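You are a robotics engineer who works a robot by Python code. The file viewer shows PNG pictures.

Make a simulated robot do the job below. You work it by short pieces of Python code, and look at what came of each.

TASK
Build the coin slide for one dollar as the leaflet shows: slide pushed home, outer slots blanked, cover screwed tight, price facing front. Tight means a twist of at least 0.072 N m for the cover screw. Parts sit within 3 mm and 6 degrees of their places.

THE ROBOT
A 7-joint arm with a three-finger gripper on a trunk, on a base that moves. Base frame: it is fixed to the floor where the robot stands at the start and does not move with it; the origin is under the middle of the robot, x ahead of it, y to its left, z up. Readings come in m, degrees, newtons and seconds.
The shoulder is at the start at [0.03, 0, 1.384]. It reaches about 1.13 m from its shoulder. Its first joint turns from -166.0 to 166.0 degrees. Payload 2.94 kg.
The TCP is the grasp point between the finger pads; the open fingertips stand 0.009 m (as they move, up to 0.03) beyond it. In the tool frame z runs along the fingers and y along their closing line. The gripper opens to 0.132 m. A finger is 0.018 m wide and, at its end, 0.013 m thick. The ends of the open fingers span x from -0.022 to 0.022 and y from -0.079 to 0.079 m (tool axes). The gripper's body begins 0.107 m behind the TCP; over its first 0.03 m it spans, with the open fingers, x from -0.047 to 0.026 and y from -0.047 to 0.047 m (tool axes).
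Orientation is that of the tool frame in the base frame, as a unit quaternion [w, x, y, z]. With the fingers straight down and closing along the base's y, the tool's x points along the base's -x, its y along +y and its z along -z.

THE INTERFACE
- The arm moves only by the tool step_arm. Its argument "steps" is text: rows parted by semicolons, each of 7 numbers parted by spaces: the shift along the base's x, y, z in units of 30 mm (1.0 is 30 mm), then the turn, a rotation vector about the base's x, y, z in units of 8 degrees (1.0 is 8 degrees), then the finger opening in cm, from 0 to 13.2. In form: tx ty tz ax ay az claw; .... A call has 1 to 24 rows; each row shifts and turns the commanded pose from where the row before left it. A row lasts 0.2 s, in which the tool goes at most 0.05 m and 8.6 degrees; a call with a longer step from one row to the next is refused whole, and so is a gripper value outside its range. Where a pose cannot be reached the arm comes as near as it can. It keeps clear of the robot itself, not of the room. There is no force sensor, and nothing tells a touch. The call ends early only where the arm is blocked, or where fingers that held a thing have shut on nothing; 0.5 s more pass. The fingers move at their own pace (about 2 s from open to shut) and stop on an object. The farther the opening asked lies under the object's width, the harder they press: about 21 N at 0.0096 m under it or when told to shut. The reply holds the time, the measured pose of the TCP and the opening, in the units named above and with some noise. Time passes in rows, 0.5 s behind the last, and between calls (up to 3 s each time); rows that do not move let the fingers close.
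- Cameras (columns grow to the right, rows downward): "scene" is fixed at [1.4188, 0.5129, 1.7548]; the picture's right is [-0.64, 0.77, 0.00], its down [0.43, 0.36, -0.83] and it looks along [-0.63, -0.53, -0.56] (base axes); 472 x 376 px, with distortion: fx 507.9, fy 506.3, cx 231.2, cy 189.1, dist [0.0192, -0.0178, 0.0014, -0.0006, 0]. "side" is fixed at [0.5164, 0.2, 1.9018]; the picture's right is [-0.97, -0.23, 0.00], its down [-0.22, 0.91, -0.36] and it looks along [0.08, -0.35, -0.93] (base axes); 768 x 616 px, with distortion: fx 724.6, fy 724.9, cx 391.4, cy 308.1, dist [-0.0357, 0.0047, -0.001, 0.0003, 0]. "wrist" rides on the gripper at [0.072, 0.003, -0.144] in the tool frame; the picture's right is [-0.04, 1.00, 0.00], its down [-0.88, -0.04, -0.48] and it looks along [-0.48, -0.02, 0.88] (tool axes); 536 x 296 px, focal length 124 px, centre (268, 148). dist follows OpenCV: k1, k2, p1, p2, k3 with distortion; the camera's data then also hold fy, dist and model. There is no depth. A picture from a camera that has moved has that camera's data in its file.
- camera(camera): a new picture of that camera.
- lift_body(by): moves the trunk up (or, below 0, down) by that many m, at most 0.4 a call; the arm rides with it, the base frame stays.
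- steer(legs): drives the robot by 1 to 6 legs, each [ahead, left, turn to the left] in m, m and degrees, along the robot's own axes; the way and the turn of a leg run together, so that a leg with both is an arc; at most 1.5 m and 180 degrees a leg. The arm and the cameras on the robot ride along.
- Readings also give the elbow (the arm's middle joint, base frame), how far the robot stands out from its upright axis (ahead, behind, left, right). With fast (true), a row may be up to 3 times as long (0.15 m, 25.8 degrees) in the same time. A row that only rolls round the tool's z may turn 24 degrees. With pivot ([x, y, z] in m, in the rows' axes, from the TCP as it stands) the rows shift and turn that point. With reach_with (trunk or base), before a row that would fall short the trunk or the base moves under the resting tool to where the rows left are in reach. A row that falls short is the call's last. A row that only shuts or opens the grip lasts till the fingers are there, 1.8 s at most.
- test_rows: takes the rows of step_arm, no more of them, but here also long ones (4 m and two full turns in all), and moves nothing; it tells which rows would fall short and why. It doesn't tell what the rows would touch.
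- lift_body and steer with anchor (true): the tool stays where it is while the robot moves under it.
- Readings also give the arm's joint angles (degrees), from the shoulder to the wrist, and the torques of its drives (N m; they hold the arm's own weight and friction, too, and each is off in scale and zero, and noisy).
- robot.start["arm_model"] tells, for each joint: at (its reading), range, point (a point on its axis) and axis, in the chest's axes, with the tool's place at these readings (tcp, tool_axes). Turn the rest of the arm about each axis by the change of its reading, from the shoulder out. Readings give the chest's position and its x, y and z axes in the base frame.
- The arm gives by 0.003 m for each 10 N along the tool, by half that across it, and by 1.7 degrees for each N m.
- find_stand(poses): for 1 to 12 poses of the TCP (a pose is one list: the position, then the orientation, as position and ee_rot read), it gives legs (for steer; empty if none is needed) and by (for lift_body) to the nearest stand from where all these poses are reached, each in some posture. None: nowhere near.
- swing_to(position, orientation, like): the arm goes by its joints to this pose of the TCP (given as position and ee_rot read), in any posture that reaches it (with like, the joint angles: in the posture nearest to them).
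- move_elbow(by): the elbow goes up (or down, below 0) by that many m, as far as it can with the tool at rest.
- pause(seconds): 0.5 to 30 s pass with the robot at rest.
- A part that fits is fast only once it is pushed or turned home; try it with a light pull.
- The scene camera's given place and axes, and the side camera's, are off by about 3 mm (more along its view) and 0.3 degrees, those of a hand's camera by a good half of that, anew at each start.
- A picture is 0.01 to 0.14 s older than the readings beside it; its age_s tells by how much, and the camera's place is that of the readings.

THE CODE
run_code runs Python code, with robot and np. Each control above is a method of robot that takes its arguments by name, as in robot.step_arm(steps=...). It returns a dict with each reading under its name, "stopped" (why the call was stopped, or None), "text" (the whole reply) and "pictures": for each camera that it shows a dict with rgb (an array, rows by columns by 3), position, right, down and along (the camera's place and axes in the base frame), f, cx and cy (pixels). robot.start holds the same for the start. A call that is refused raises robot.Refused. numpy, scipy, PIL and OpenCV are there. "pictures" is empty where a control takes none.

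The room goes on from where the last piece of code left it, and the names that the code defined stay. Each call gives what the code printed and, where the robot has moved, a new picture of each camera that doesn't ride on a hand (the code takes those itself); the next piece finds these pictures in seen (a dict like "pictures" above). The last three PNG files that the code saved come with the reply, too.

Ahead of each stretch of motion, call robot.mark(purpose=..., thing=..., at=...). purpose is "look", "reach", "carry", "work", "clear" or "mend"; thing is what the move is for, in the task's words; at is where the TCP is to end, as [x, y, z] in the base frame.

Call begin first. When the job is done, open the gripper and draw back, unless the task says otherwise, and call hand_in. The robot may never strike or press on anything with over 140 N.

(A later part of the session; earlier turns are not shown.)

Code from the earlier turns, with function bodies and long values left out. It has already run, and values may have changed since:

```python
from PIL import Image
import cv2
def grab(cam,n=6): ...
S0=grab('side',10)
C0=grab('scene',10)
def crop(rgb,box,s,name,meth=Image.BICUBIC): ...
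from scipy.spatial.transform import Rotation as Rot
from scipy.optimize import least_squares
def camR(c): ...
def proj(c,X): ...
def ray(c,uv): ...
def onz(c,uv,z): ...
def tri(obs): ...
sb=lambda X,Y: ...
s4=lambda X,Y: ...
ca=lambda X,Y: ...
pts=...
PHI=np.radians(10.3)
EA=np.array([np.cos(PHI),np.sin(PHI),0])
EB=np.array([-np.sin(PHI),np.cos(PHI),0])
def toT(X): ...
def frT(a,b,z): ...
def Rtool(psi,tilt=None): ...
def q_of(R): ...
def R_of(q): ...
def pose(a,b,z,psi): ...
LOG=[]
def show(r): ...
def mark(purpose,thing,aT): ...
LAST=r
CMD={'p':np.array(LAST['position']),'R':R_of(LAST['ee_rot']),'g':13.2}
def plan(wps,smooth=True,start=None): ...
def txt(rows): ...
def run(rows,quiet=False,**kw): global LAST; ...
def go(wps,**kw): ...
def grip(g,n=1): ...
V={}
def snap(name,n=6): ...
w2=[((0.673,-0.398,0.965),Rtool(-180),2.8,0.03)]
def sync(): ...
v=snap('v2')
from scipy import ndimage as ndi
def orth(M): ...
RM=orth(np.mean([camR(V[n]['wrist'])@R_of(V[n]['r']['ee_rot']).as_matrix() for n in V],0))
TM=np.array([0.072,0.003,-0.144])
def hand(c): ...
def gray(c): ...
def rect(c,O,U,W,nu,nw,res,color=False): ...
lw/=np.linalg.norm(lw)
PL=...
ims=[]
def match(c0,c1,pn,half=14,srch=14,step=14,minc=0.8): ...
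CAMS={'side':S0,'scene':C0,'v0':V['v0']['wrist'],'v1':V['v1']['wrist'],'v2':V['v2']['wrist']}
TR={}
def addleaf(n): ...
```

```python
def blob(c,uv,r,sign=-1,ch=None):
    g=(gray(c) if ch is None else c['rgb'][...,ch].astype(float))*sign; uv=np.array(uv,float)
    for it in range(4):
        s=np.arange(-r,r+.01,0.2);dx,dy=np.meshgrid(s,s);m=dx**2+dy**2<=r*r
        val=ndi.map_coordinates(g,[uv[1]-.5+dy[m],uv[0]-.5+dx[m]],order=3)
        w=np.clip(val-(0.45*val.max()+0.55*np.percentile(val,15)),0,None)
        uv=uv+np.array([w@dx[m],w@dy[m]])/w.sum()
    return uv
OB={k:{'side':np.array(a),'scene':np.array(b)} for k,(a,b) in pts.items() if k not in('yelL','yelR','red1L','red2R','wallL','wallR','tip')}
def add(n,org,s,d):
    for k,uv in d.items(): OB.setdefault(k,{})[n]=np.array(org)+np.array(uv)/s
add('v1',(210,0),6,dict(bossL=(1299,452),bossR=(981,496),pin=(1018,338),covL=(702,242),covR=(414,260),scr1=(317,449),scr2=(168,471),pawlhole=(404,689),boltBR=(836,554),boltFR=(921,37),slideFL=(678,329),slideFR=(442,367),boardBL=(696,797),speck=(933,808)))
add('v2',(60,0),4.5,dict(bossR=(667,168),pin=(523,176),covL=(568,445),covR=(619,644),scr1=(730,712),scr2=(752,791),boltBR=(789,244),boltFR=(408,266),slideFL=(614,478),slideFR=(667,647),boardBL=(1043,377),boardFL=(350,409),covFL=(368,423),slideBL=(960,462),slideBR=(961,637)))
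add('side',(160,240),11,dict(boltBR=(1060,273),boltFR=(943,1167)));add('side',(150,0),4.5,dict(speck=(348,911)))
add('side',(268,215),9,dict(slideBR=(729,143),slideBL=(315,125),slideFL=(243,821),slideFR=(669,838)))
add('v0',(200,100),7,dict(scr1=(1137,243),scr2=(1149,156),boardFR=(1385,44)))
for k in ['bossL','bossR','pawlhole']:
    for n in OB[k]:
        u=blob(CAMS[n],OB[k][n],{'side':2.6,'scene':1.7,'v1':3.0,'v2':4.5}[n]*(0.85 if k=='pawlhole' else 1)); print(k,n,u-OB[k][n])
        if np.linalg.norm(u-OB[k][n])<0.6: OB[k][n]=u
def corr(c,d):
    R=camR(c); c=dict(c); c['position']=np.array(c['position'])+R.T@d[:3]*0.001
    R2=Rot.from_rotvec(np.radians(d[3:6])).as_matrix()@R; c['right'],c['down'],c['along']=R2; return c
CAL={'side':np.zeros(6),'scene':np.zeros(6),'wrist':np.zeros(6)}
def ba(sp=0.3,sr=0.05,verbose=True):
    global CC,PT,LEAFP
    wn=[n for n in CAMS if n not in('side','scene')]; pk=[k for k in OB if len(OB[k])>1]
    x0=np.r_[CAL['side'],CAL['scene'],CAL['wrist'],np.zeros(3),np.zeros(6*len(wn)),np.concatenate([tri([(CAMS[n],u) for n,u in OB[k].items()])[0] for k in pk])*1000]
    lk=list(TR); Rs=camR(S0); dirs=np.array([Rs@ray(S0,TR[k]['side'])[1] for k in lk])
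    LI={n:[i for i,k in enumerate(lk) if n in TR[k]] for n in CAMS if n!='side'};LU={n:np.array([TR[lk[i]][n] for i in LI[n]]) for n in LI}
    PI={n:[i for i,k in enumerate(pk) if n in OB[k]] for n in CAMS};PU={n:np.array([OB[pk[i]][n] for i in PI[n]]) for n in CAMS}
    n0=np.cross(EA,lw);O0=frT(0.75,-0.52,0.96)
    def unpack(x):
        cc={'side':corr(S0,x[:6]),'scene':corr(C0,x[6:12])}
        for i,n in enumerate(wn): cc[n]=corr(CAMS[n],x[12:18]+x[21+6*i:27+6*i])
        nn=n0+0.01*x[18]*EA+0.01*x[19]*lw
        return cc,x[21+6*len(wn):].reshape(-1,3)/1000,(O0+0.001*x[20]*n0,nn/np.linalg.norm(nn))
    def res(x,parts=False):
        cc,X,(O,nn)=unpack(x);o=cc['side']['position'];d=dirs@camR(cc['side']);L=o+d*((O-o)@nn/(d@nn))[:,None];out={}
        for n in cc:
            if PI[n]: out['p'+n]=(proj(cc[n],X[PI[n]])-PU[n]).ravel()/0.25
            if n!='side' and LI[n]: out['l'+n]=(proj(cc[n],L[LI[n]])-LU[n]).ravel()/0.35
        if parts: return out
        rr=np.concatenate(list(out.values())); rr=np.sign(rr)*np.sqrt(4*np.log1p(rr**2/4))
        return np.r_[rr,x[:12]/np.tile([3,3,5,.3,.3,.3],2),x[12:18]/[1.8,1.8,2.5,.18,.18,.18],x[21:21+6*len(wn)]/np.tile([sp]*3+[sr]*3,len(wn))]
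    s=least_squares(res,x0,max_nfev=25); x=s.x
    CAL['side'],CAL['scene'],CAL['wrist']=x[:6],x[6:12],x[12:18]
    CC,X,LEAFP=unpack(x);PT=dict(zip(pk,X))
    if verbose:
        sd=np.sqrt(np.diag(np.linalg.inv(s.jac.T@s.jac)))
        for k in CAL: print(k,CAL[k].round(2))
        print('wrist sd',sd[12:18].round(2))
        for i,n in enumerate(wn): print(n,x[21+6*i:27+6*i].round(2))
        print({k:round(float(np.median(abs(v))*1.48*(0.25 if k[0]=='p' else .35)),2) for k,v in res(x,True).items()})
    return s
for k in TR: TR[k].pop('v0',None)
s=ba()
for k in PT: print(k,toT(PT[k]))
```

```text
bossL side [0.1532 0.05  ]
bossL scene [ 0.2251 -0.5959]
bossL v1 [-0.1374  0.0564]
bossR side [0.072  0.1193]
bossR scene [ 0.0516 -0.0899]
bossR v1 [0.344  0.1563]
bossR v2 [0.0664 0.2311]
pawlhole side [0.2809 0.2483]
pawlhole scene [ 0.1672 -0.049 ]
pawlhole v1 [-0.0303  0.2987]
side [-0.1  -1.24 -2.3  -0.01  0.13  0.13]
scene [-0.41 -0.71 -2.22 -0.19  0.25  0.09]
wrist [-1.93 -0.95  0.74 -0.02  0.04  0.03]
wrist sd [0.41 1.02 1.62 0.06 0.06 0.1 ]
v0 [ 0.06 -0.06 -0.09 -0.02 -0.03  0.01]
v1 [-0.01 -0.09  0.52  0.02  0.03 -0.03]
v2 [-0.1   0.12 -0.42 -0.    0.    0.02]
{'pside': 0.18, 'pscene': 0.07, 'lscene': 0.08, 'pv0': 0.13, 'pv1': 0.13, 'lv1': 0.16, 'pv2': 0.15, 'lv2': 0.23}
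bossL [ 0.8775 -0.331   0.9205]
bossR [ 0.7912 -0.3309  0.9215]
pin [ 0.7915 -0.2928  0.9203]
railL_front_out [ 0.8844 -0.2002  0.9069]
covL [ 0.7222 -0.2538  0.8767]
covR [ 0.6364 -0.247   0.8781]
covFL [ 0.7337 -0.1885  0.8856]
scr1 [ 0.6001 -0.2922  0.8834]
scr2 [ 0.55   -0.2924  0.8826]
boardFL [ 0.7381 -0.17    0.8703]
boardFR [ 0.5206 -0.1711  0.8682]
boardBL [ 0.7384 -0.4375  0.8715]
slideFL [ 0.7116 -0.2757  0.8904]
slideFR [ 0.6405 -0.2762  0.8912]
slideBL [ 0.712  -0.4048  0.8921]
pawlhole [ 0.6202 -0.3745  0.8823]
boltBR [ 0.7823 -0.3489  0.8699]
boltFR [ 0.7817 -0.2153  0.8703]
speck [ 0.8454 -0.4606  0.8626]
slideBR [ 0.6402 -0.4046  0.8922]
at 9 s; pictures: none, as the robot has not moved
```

```python
from PIL import ImageDraw
def cams(v):
    return {k:corr(v[k],CAL[k]) for k in ('wrist','side','scene')}
def boxl(lo,hi,f=lambda p:p):
    c=np.array([[x,y,z] for x in(lo[0],hi[0]) for y in(lo[1],hi[1]) for z in(lo[2],hi[2])]);c=np.array([f(p) for p in c])
    return [c[[i,j]] for i in range(8) for j in range(i+1,8) if bin(i^j).count('1')==1]
def circ(cT,r,f=None):
    f=f or (lambda p:frT(*p))
    return [np.array([f(np.array(cT)+r*np.array([np.cos(t),np.sin(t),0])) for t in np.linspace(0,2*np.pi,25)])]
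fT=lambda p:frT(*p)
def fingers(v,tip=0.03,w=None):
    p,R=hand(v['wrist']);w=(v['r']['gripper_width'] if w is None else w)/2;f=lambda q:p+R@np.array(q);L=[]
    for x0,x1,s in[(-.009,.009,-1),(.004,.022,1),(-.022,-.004,1)]:
        L.append(np.array([f(q) for q in[(x0,s*w,tip-.02),(x0,s*w,tip),(x1,s*w,tip),(x1,s*w,tip-.02)]]))
    return L
def tile(c,cen,half,size,lines=(),gamma=1.0):
    uv=proj(c,cen)[0];d=(np.array(cen)-c['position'])@camR(c)[2];h=max(6,int(half*c['f']/d))
    x0,y0=int(uv[0])-h,int(uv[1])-h;s=size/(2*h)
    rgb=c['rgb'] if gamma==1 else (255*(c['rgb']/255.)**gamma).astype(np.uint8)
    im=Image.fromarray(rgb).crop((x0,y0,x0+2*h,y0+2*h)).resize((size,size),Image.BICUBIC);dr=ImageDraw.Draw(im)
    for col,LL in lines:
        for l in LL: dr.line([tuple(p) for p in (proj(c,l)-[x0,y0])*s],fill=col,width=1)
    return im,(x0,y0,s)
TI={}
def sheet(items,name,cols=None,size=520,gamma=1.0):
    cols=cols or len(items);rows=-(-len(items)//cols);im=Image.new('RGB',(cols*size,rows*size));TI[name]=[]
    for i,(c,cen,half,lines) in enumerate(items):
        t,inf=tile(c,cen,half,size,lines,gamma);im.paste(t,(i%cols*size,i//cols*size));TI[name].append((c,inf))
    TI[name]=(TI[name],cols,size);im.save(name+'.png')
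def px(name,X,Y):
    L,cols,size=TI[name];c,(x0,y0,s)=L[int(Y//size)*cols+int(X//size)];return c,np.array([x0+(X%size)/s,y0+(Y%size)/s])
def tri_px(name,*XY):
    X,e=tri([px(name,*p) for p in XY]);return toT(X),e
it=[]
for n in['v1','v2']:
    v=V[n];p,R=hand(v['wrist'])
    for k,c in cams(v).items(): it.append((c,p+R@[0,0,0.025],0.045,[('lime',fingers(v))]))
sheet(it,'a',3)
sl=boxl((0.640,-0.4047,0.8815),(0.712,-0.276,0.8915),fT)+boxl((0.655,-0.4047,0.8915),(0.697,-0.3967,0.9085),fT)
sheet([(CC[n],frT(0.676,-0.39,0.895),0.05,[('red',sl)]) for n in['side','scene','v1','v2']],'b',2,700,0.7)
v=V['start'];p,R=hand(v['wrist']);c=cams(v)
sheet([(c[k],p+R@[0,s*0.066,0.0],0.04,[('lime',fingers(v,0.009))]) for s in(-1,1) for k in c],'c',3)
```

```text
at 9 s; pictures: a.png, b.png, c.png
```

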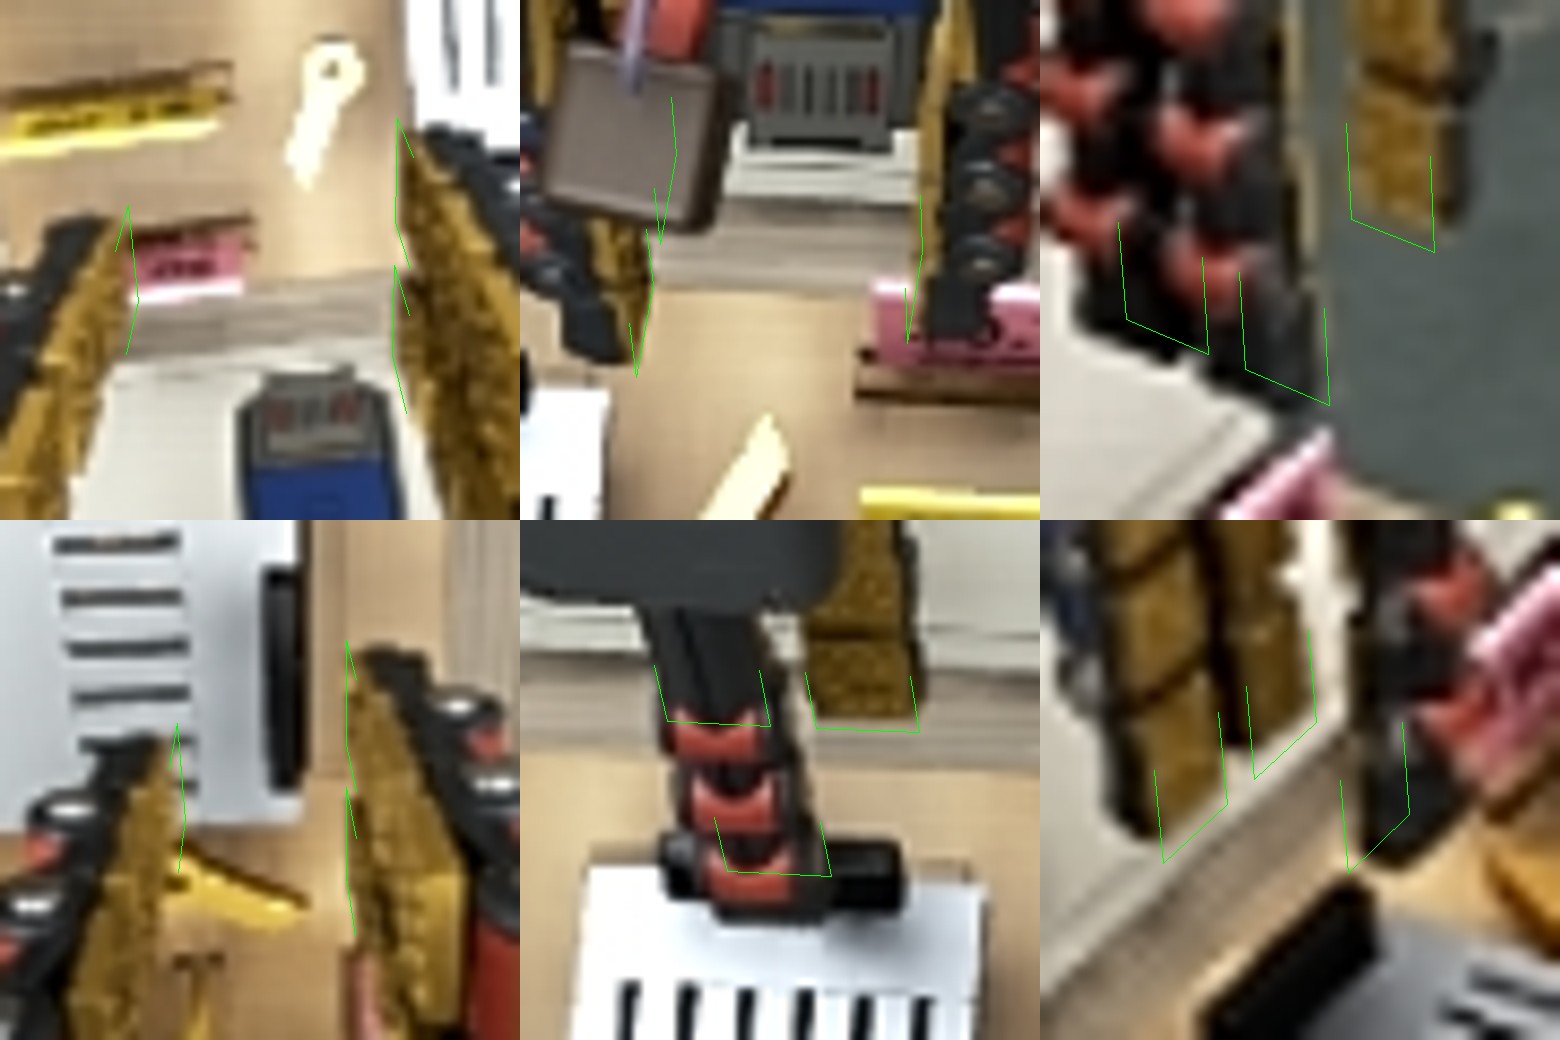

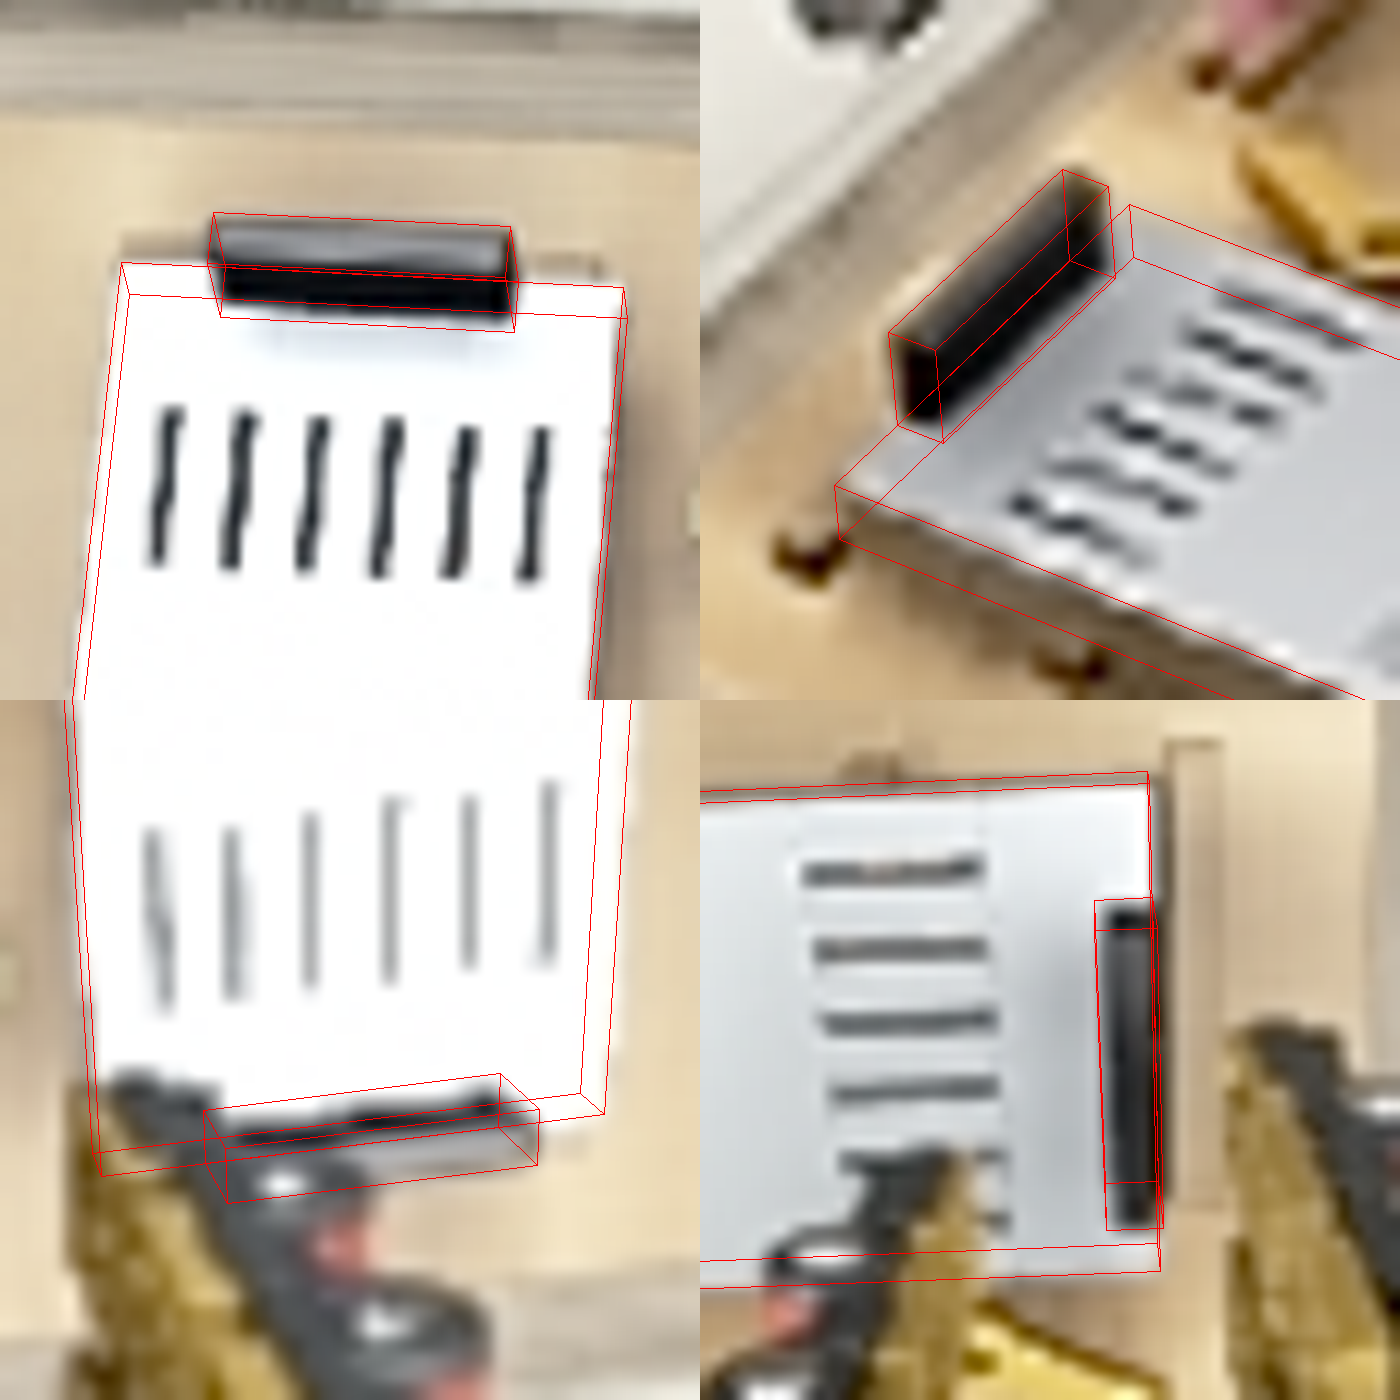

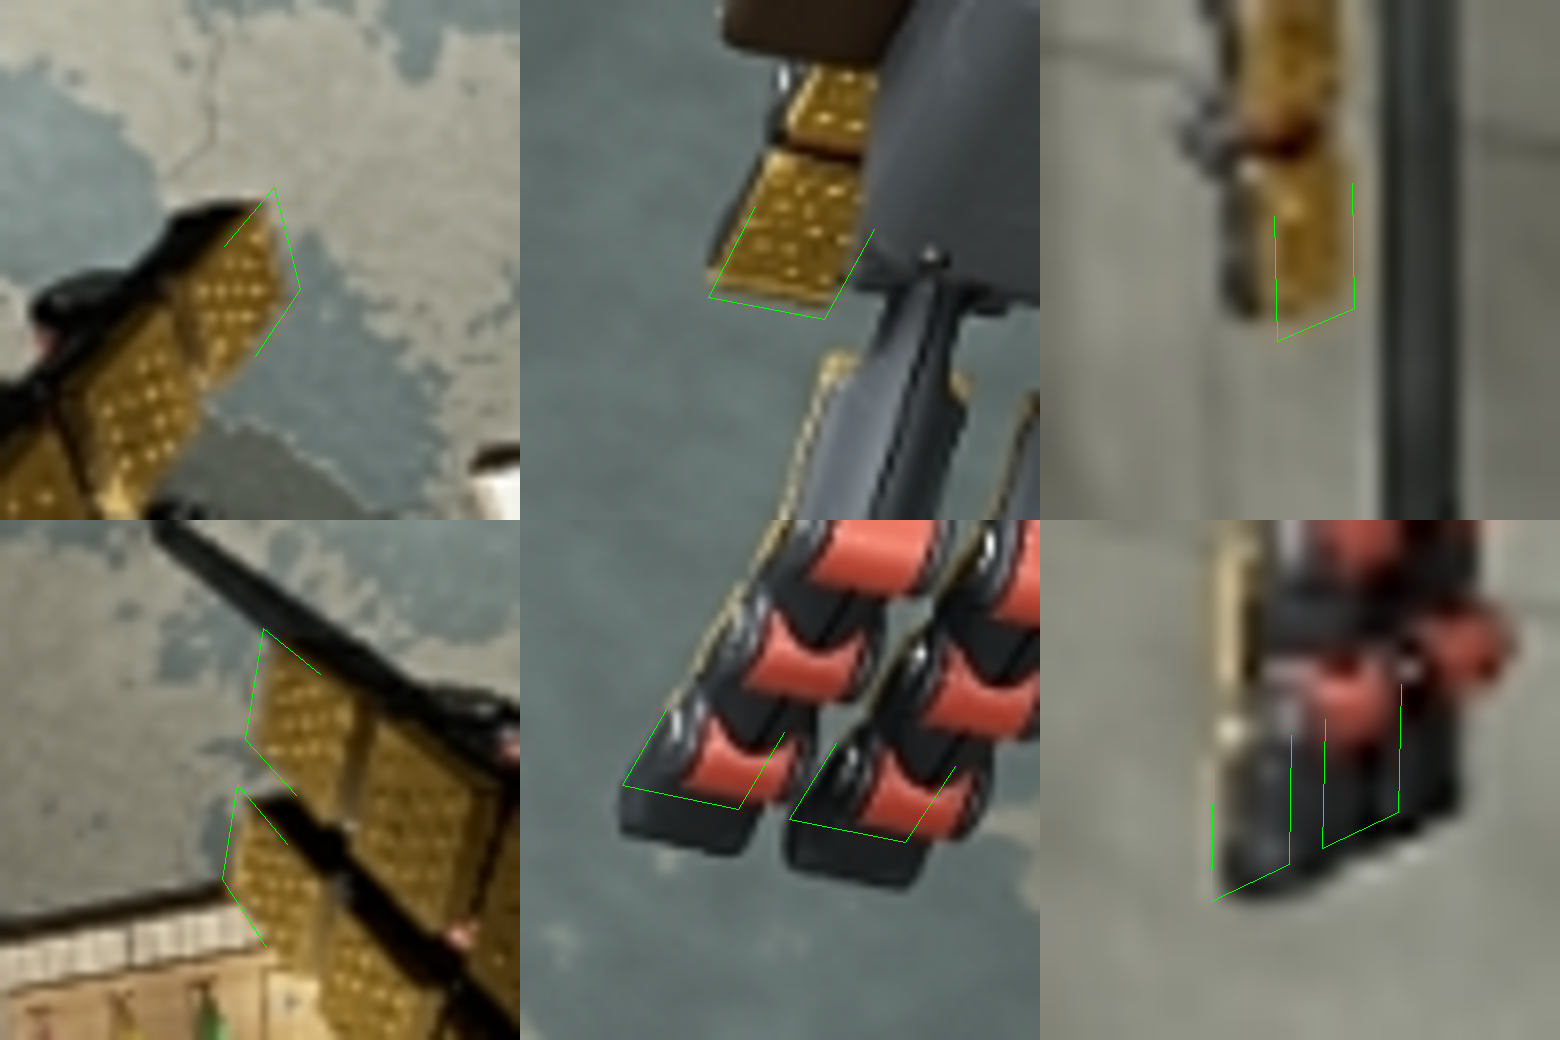

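```python
def toolray(v,uv):
    c=cams(v)['wrist'];p,R=hand(v['wrist']);o,d=ray(c,uv);return R.T@(o-p),R.T@d
def toolpt(v,uv,ax,val):
    o,d=toolray(v,uv);return o+d*(val-o[ax])/d[ax]
K=[]
for n,org,s,t,f in[('start',(130,90),5.5,(172,520),(1437,396)),('v1',(130,20),5.5,(538,800),(1011,713)),('v2',(60,0),4.5,(795,745),(1096,673))]:
    a=toolpt(V[n],np.array(org)+np.array(t)/s,0,0.010);b=toolpt(V[n],np.array(org)+np.array(f)/s,0,0.023);print(n,V[n]['r']['gripper_width'],a,b)
def edgepts(c,P0,P1,rng=2.0,pol=0,ch=None):
    """subpixel edge points near projected segment; pol=+1: brighter on the left of P0->P1 (image normal)"""
    u0,u1=proj(c,[P0,P1]);L=np.linalg.norm(u1-u0);t=(u1-u0)/L;nn=np.array([t[1],-t[0]]);n=max(2,int(L/2));out=[]
    s=np.arange(-rng-1,rng+1.01,0.125);h,w=c['rgb'].shape[:2]
    if '_sp' not in c: c['_sp']=[ndi.spline_filter(c['rgb'][...,k].astype(float)) for k in range(3)]
    for i in range(n):
        m=u0+(u1-u0)*(i+.5)/n
        if not(3<m[0]<w-3 and 3<m[1]<h-3): continue
        Q=m[None,None]+s[None,:,None]*nn+np.linspace(-.8,.8,3)[:,None,None]*t-0.5
        pr=np.stack([ndi.map_coordinates(c['_sp'][k],[Q[...,1],Q[...,0]],order=3,prefilter=False).mean(0) for k in range(3)],1)
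        d=pr[8:]-pr[:-8];ss=s[4:-4]
        g=(d@np.array(ch))*(pol or 1) if ch is not None else (np.linalg.norm(d,axis=1) if pol==0 else pol*d.sum(1)/1.7)
        if ch is not None and pol==0: g=abs(g)
        j=g.argmax()
        if j<2 or j>len(g)-3 or g[j]<10: continue
        off=0.5*(g[j-1]-g[j+1])/(g[j-1]-2*g[j]+g[j+1])*0.125
        out.append(m+nn*(ss[j]+off))
    return np.array(out).reshape(-1,2)
def efit(segs,x0,sig,rngs=(2,1.2,1.0),names=None,verbose=True):
    x=np.array(x0,float);x0=x.copy();sig=np.array(sig,float)
    for rg in rngs:
        E=[edgepts(s[0],s[1],s[2],rg,*s[3:]) for s in segs(x)]
        def res(x,parts=False):
            out=[]
            for s,e in zip(segs(x),E):
                u0,u1=proj(s[0],[s[1],s[2]]);t=(u1-u0)/np.linalg.norm(u1-u0);out.append((e-u0)@np.array([t[1],-t[0]]))
            if parts: return out
            r=np.concatenate(out)/0.25
            return np.r_[np.sign(r)*np.sqrt(2*np.log1p(r*r/2)),(x-x0)/sig]
        s=least_squares(res,x);x=s.x
    if verbose:
        sd=np.sqrt(np.diag(np.linalg.inv(s.jac.T@s.jac)))
        print('  '.join('%s=%.2f(%.2f)'%(names[i] if names else i,x[i],sd[i]) for i in range(len(x))))
        print('  res',[(len(r),round(float(np.median(r)),2)) if len(r) else None for r in res(x,True)])
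    return x
def frame(a,b,z,yaw,ta=0,tb=0):
    """mm/deg in T frame -> function local mm -> base m"""
    R=Rot.from_rotvec(np.radians([ta,tb,0]))*Rot.from_euler('z',yaw,degrees=True)
    return lambda *p: frT(*((np.array([a,b,z])+R.apply(np.array(p if len(p)==3 else p[0],float)))/1000))
def segs(x):
    f=frame(*x[:4]);w,l=x[4]/2,x[5];S=[]
    for n in['side','v1','v2']:
        c=CC[n]
        S+=[(c,f(w,5,0),f(w,l-3,0)),(c,f(-w,l-3,0),f(-w,50 if n=='v2' else 12,0)),(c,f(w-3,l,0),f(-w+3,l,0)),(c,f(23,0,0),f(w-2,0,0))]
    return S
SL=efit(segs,[676,-404.7,891.5,0,72,129],[5]*6,names='a b z yaw w l'.split())
H=frame(834.4,-331,921,0)
hl=boxl((36.5,-8,-26),(50,131,-13),H)+boxl((-50,-8,-26),(-36.5,131,-13),H)
sheet([(CC[n],H(0,65,-15),0.09,[('red',hl)]) for n in['side','scene','v1','v2']],'b',2,780,0.7)
```

```text
start 0.132 [ 0.01   -0.0789 -0.0764] [ 0.023   0.0786 -0.0765]
v1 0.0453 [ 0.01   -0.0363 -0.0558] [ 0.023   0.0352 -0.0567]
v2 0.0285 [ 0.01   -0.0285 -0.0564] [ 0.023   0.0273 -0.056 ]
a=676.00(0.08)  b=-404.79(0.18)  z=892.10(0.12)  yaw=0.01(0.06)  w=71.80(0.07)  l=129.51(0.19)
  res [(36, -0.05), (34, -0.0), (21, -0.06), (3, 0.0), (32, -0.03), (30, -0.08), (18, 0.03), (2, 0.18), (36, 0.07), (17, 0.1), (18, -0.04), (3, 0.0)]
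at 9 s; pictures: b.png
```

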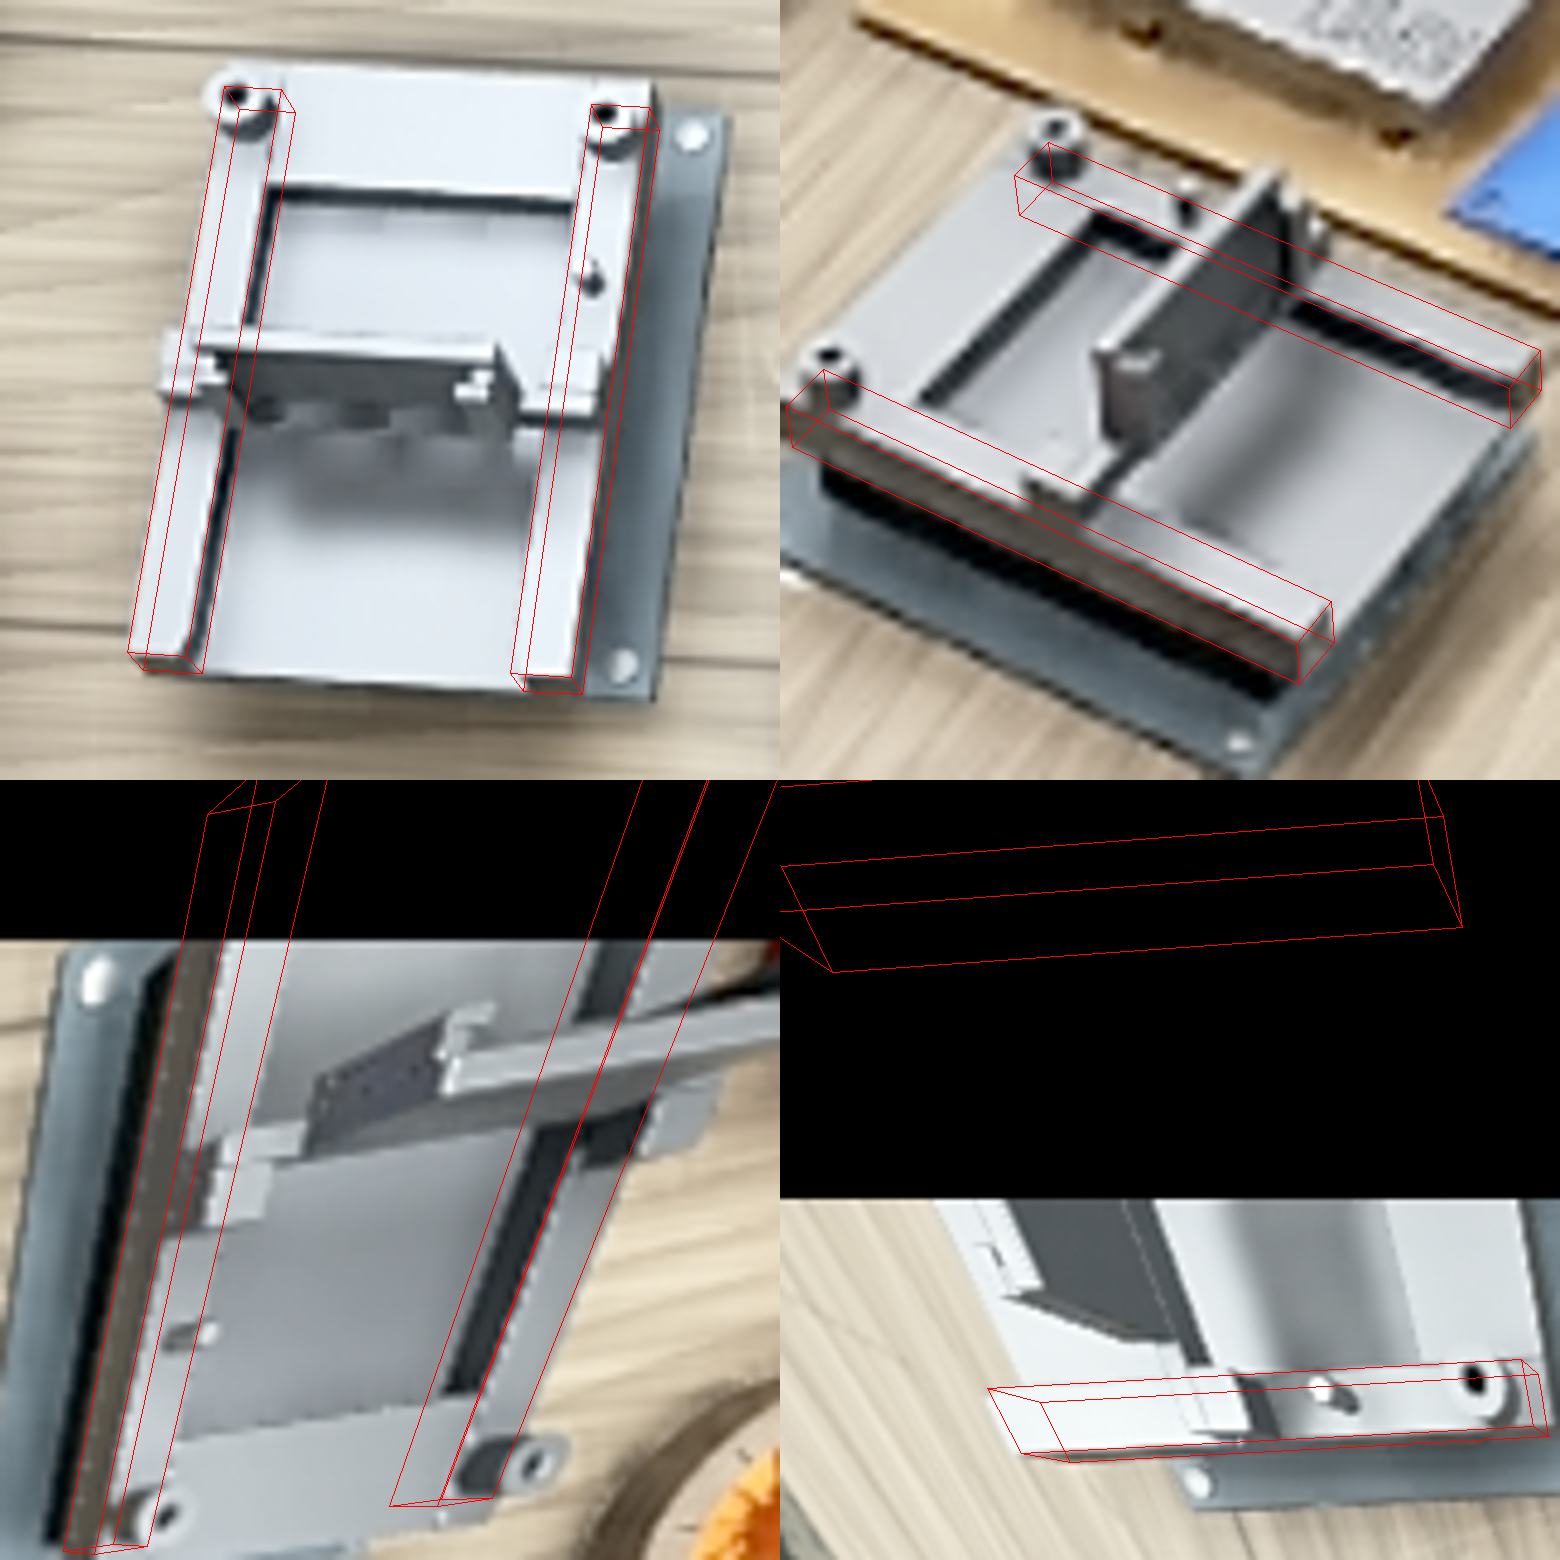

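```python
def tipz(w): return 0.027-(0.064-np.sqrt(0.064**2-((w-0.037)/2)**2))
def segs(x):
    f=frame(x[0],-331,x[1],x[2]);wi,wo,d,fr,st,bk=x[3:9];S=[]
    s,c,v1,v2=CC['side'],CC['scene'],CC['v1'],CC['v2']
    for cam in(s,v1):
        for b0,b1 in([(24,52),(85,122)] if cam is s else [(24,55),(88,105)]):
            S+=[(cam,f(wi,b0,0),f(wi,b1,0)),(cam,f(wi,b0,-d),f(wi,b1,-d))]
        S+=[(cam,f(-wo,10,0),f(-wo,55,0)),(cam,f(-wo,82,0),f(-wo,110,0)),(cam,f(wo,12,0),f(wo,52,0))]
    S+=[(s,f(wo,82,0),f(wo,125,0)),(s,f(-33,fr,-d),f(33,fr,-d)),(s,f(39,fr,0),f(49,fr,0)),(s,f(-39,fr,0),f(-49,fr,0)),(s,f(-33,st,0),f(33,st,0)),(s,f(-30,st,-d),f(30,st,-d)),(s,f(-35,bk,0),f(35,bk,0))]
    S+=[(c,f(-wi,85,0),f(-wi,124,0)),(c,f(-wi,85,-d),f(-wi,124,-d)),(c,f(wo,85,0),f(wo,128,0)),(c,f(wo,5,0),f(wo,55,0)),(c,f(-33,st,0),f(30,st,0)),(c,f(-30,st,-d),f(20,st,-d))]
    S+=[(v2,f(-wo,10,0),f(-wo,55,0)),(v2,f(-wo,85,0),f(-wo,128,0)),(v2,f(-45,bk,0),f(-15,bk,0)),(v2,f(-wi,25,0),f(-wi,50,0)),(v1,f(-30,bk,0),f(30,bk,0))]
    return S
HX=efit(segs,[834.4,908,0,36.5,50,13,131,21,-8],[5]*9,rngs=(1.3,1,1),names='a z yaw wi wo depth front stop back'.split())
f=frame(*SL[:4])
def segs(x):
    s,c=CC['side'],CC['scene'];t=x[0]
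    return [(s,f(30,SL[5],-t),f(-30,SL[5],-t)),(c,f(36,10,-x[1]),f(36,45,-x[1])),(c,f(30,SL[5],-x[2]),f(-30,SL[5],-x[2]))]
efit(segs,[12,12,12],[5]*3,rngs=(1,1))
def segs(x):
    S=[]
    for n in ['side','v2']:
        S+=[(CC[n],f(-15,x[0],x[2]),f(15,x[0],x[2])),(CC[n],f(-15,x[1],0),f(15,x[1],0))]
    S+=[(CC['scene'],f(-15,x[0],x[2]),f(15,x[0],x[2])),(CC['scene'],f(-15,x[1],0),f(15,x[1],0))]
    return S
efit(segs,[0,6,15],[5]*3,rngs=(1,1))
sheet([(CC[n],frT(0.676,-0.28,0.885),0.045,[('red',boxl((-36,0,-12),(36,129.5,0),f))]) for n in['side','scene']]+[(CC[n],frT(0.676,-0.28,0.885),0.045,[]) for n in['side','scene']],'b',2,650,0.7)
```

```text
a=834.04(0.07)  z=909.51(0.09)  yaw=0.03(0.04)  wi=36.54(0.06)  wo=49.83(0.04)  depth=11.16(0.13)  front=131.74(0.09)  stop=21.60(0.10)  back=-6.28(0.20)
  res [(8, 0.07), (7, -0.08), (12, -0.04), (11, 0.06), (14, -0.12), (9, -0.06), (12, 0.08), (12, 0.1), (11, -0.07), (2, 0.17), (4, -0.08), (16, 0.02), (10, 0.07), (15, -0.22), (14, 0.03), (22, 0.03), (3, 0.01), (3, 0.13), (21, -0.08), (10, 1.19), None, (7, -0.15), (7, -0.19), (8, 0.01), (9, 0.02), None, None, (17, 0.0), (16, -0.01), (4, 0.1), (10, 0.25), (1, -0.01)]
0=12.00(5.00)  1=12.00(5.00)  2=12.00(5.00)
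  res [None, None, None]
0=-1.56(0.17)  1=7.20(0.13)  2=13.27(0.42)
  res [(9, 0.05), (9, -0.17), (8, -0.04), (8, 0.25), (4, -0.16), (4, -0.2)]
at 9 s; pictures: b.png
```

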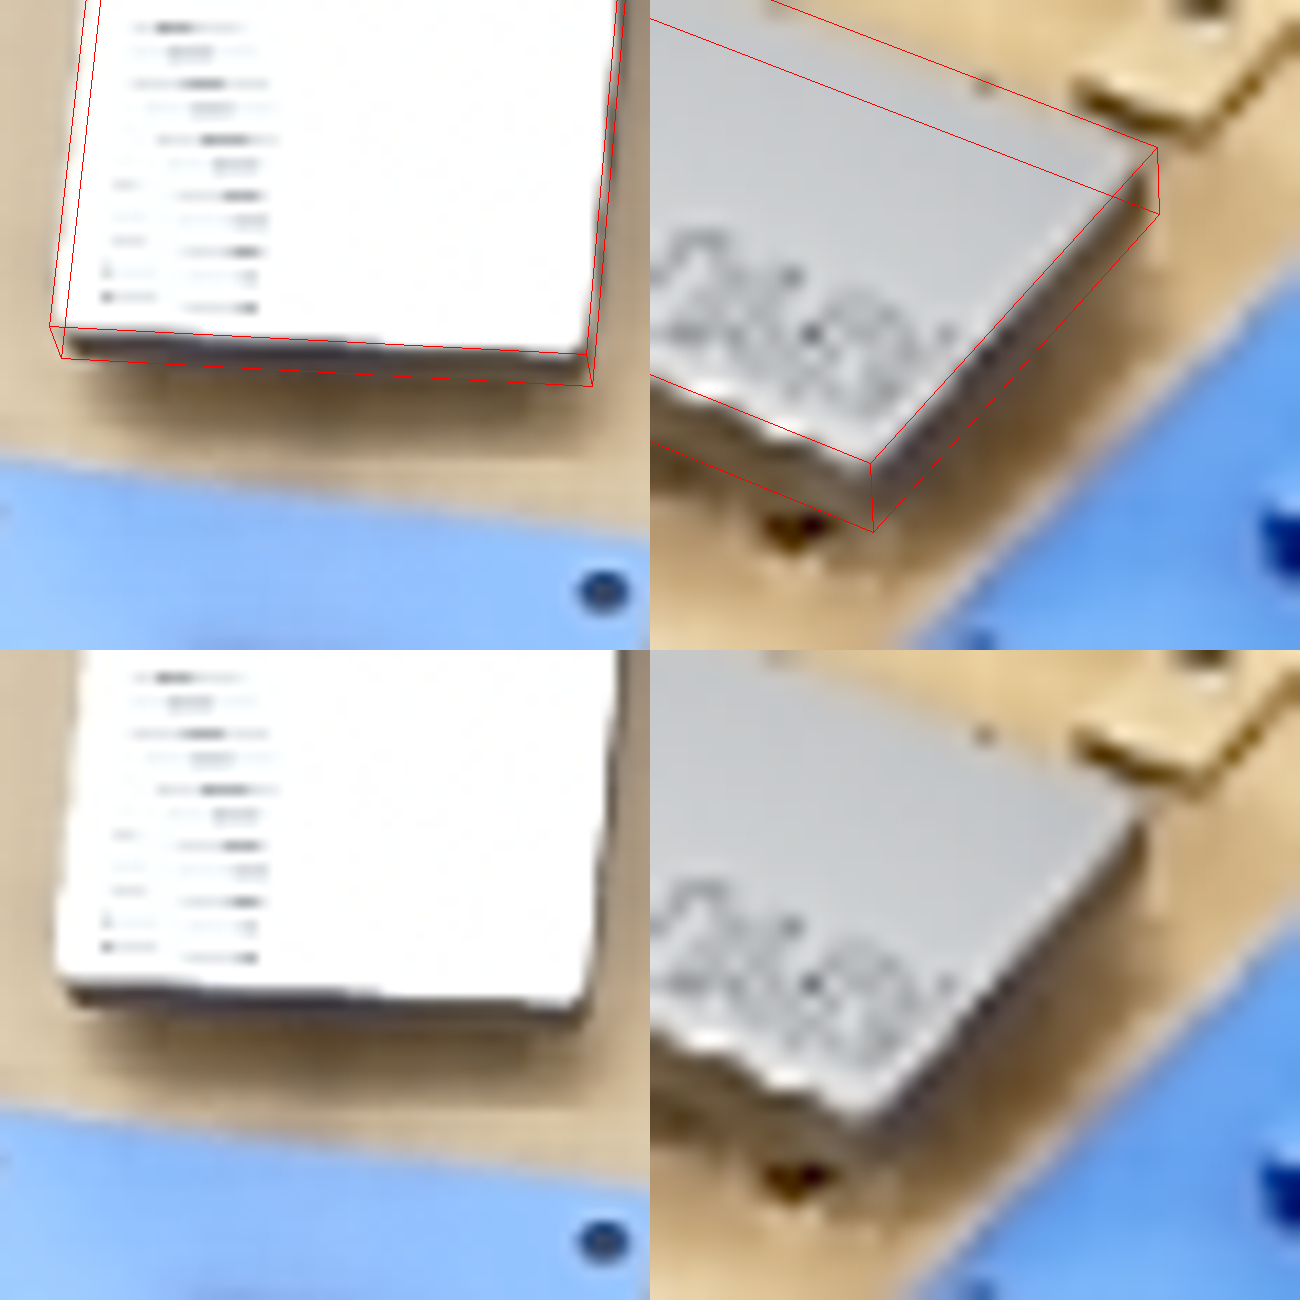

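```python
def now():
    return hand(robot.camera(camera='wrist')['pictures']['wrist'])
def sync():
    p,R=now(); CMD['p']=p; CMD['R']=Rot.from_matrix(R)
def show(r):
    p,M=now(); psi=np.degrees(np.arctan2(-M[1,0],-M[0,0])-PHI)
    print('t',r['t'],'hand',(1000*toT(p)).round(2),'psi %.2f'%psi,'zaxis',toT(M[:,2]),'w',r['gripper_width'],'stop',r['stopped'])
    print('   q',np.array(r['joint angles']),'tau',np.array(r['joint torques']))
    print('   hand-cmd mm',(1000*toT(p-CMD['p'])).round(2),'deg',toT(np.degrees((Rot.from_matrix(M)*CMD['R'].inv()).as_rotvec())).round(2),' hand-read',(1000*(p-r['position'])).round(1))
def run(rows,quiet=False,**kw):
    global LAST
    rows=np.array(rows); k=int(np.ceil(len(rows)/24))
    for ch in np.array_split(rows,k):
        r=robot.step_arm(steps=txt(ch),**kw); LAST=r
        for x in ch:
            CMD['p']=CMD['p']+x[:3];CMD['R']=Rot.from_rotvec(x[3:6])*CMD['R'];CMD['g']=x[6]
        LOG.append(({k:v for k,v in r.items() if k!='pictures'},dict(CMD),now()))
        if r['stopped']: print(r['text']); break
    if not quiet: show(r)
    return r
sync()
mark('reach','slide',(0.676,-0.4021,0.9193))
go([((0.676,-0.4021,0.94),Rtool(-180),1.9,0.013),((0.676,-0.4021,0.9195),None,1.9,0.007)])
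v=snap('v3');p,R=hand(v['wrist'])
sheet([(c,p+R@[0,0,0.025],0.045,[('lime',fingers(v,tipz(0.019))),('red',boxl((-36,0,-10),(36,129.5,0),f))]) for c in cams(v).values()],'a',3)
```

```text
t 11.2 hand [ 676.5  -402.24  919.98] psi -179.90 zaxis [ 0.003  -0.0023 -1.    ] w 0.0191 stop None
   q [ 18.4  36.2  40.8  86.3   0.   16.2 151.2] tau [  0.32 -26.25 -17.2   -4.63   0.16  -0.04   0.02]
   hand-cmd mm [ 0.5  -0.14  0.48] deg [-0.13 -0.17  0.1 ]  hand-read [1.3 0.6 1. ]
at 11 s; pictures: scene, side, a.png
```

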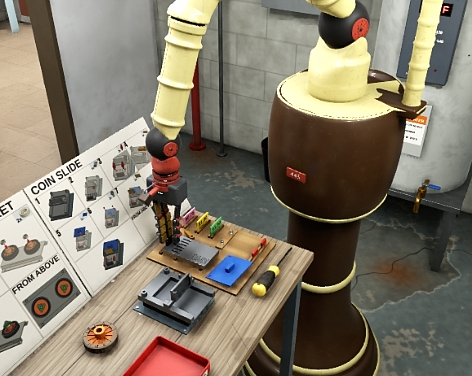

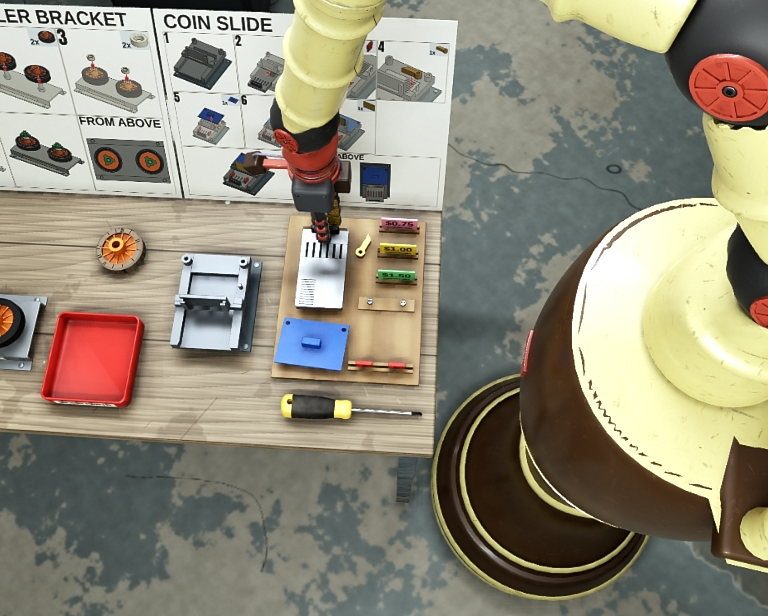

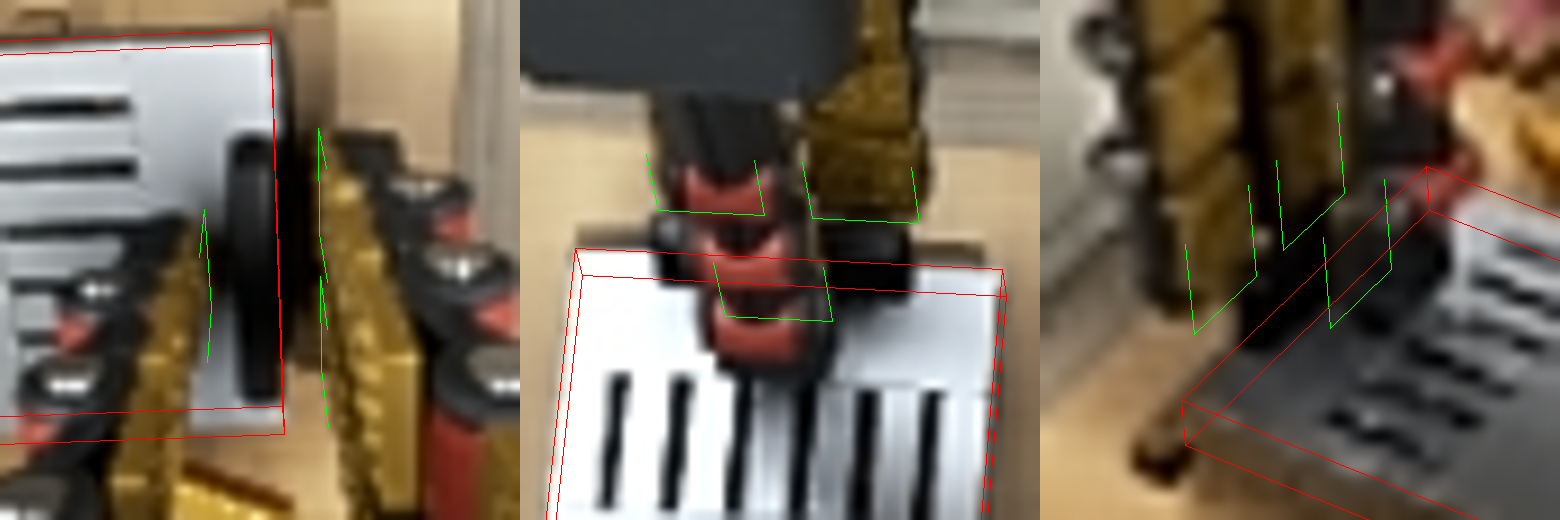

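```python
sync()
run([np.r_[frT(-0.0003,0.0001,-0.0012),0,0,0,0],np.r_[np.zeros(6),0]])
v=snap('v4')
mark('carry','slide',(0.834,-0.10,0.94))
go([((0.678,-0.395,0.965),None,0,0.012)])
v=snap('v5')
it=[]
for n in['v4','v5']:
    v=V[n];p,R=hand(v['wrist']);p0,R0=hand(V['v4']['wrist'])
    g=lambda *q: p+R@R0.T@(f(*q)-p0)
    it+=[(c,g(0,55,0),0.085,[('lime',fingers(v,tipz(0.006))),('red',boxl((-36,0,-10),(36,129.5,0),g))]) for c in cams(v).values()]
sheet(it,'a',3)
```

```text
t 12.1 hand [ 676.67 -401.46  918.  ] psi -179.95 zaxis [ 0.0028 -0.0006 -1.    ] w 0.0082 stop None
   q [ 18.4  36.4  40.8  86.2   0.   16.2 151.2] tau [ -0.53 -25.61 -17.63  -4.81   0.28   0.02  -0.05]
   hand-cmd mm [ 0.47  0.68 -0.78] deg [ 0.1   0.01 -0.05]  hand-read [2.2 1.  0.7]
t 13.7 hand [ 678.04 -394.27  963.49] psi -179.99 zaxis [ 0.0029  0.0012 -1.    ] w 0.0082 stop None
   q [ 17.6  30.9  39.9  89.8   0.6  18.9 151.4] tau [ -0.02 -26.28 -19.67  -5.72  -0.09   0.25   0.07]
   hand-cmd mm [ 0.04  0.73 -1.51] deg [ 0.2   0.   -0.09]  hand-read [0.8 0.  2.4]
at 14 s; pictures: scene, side, a.png
```

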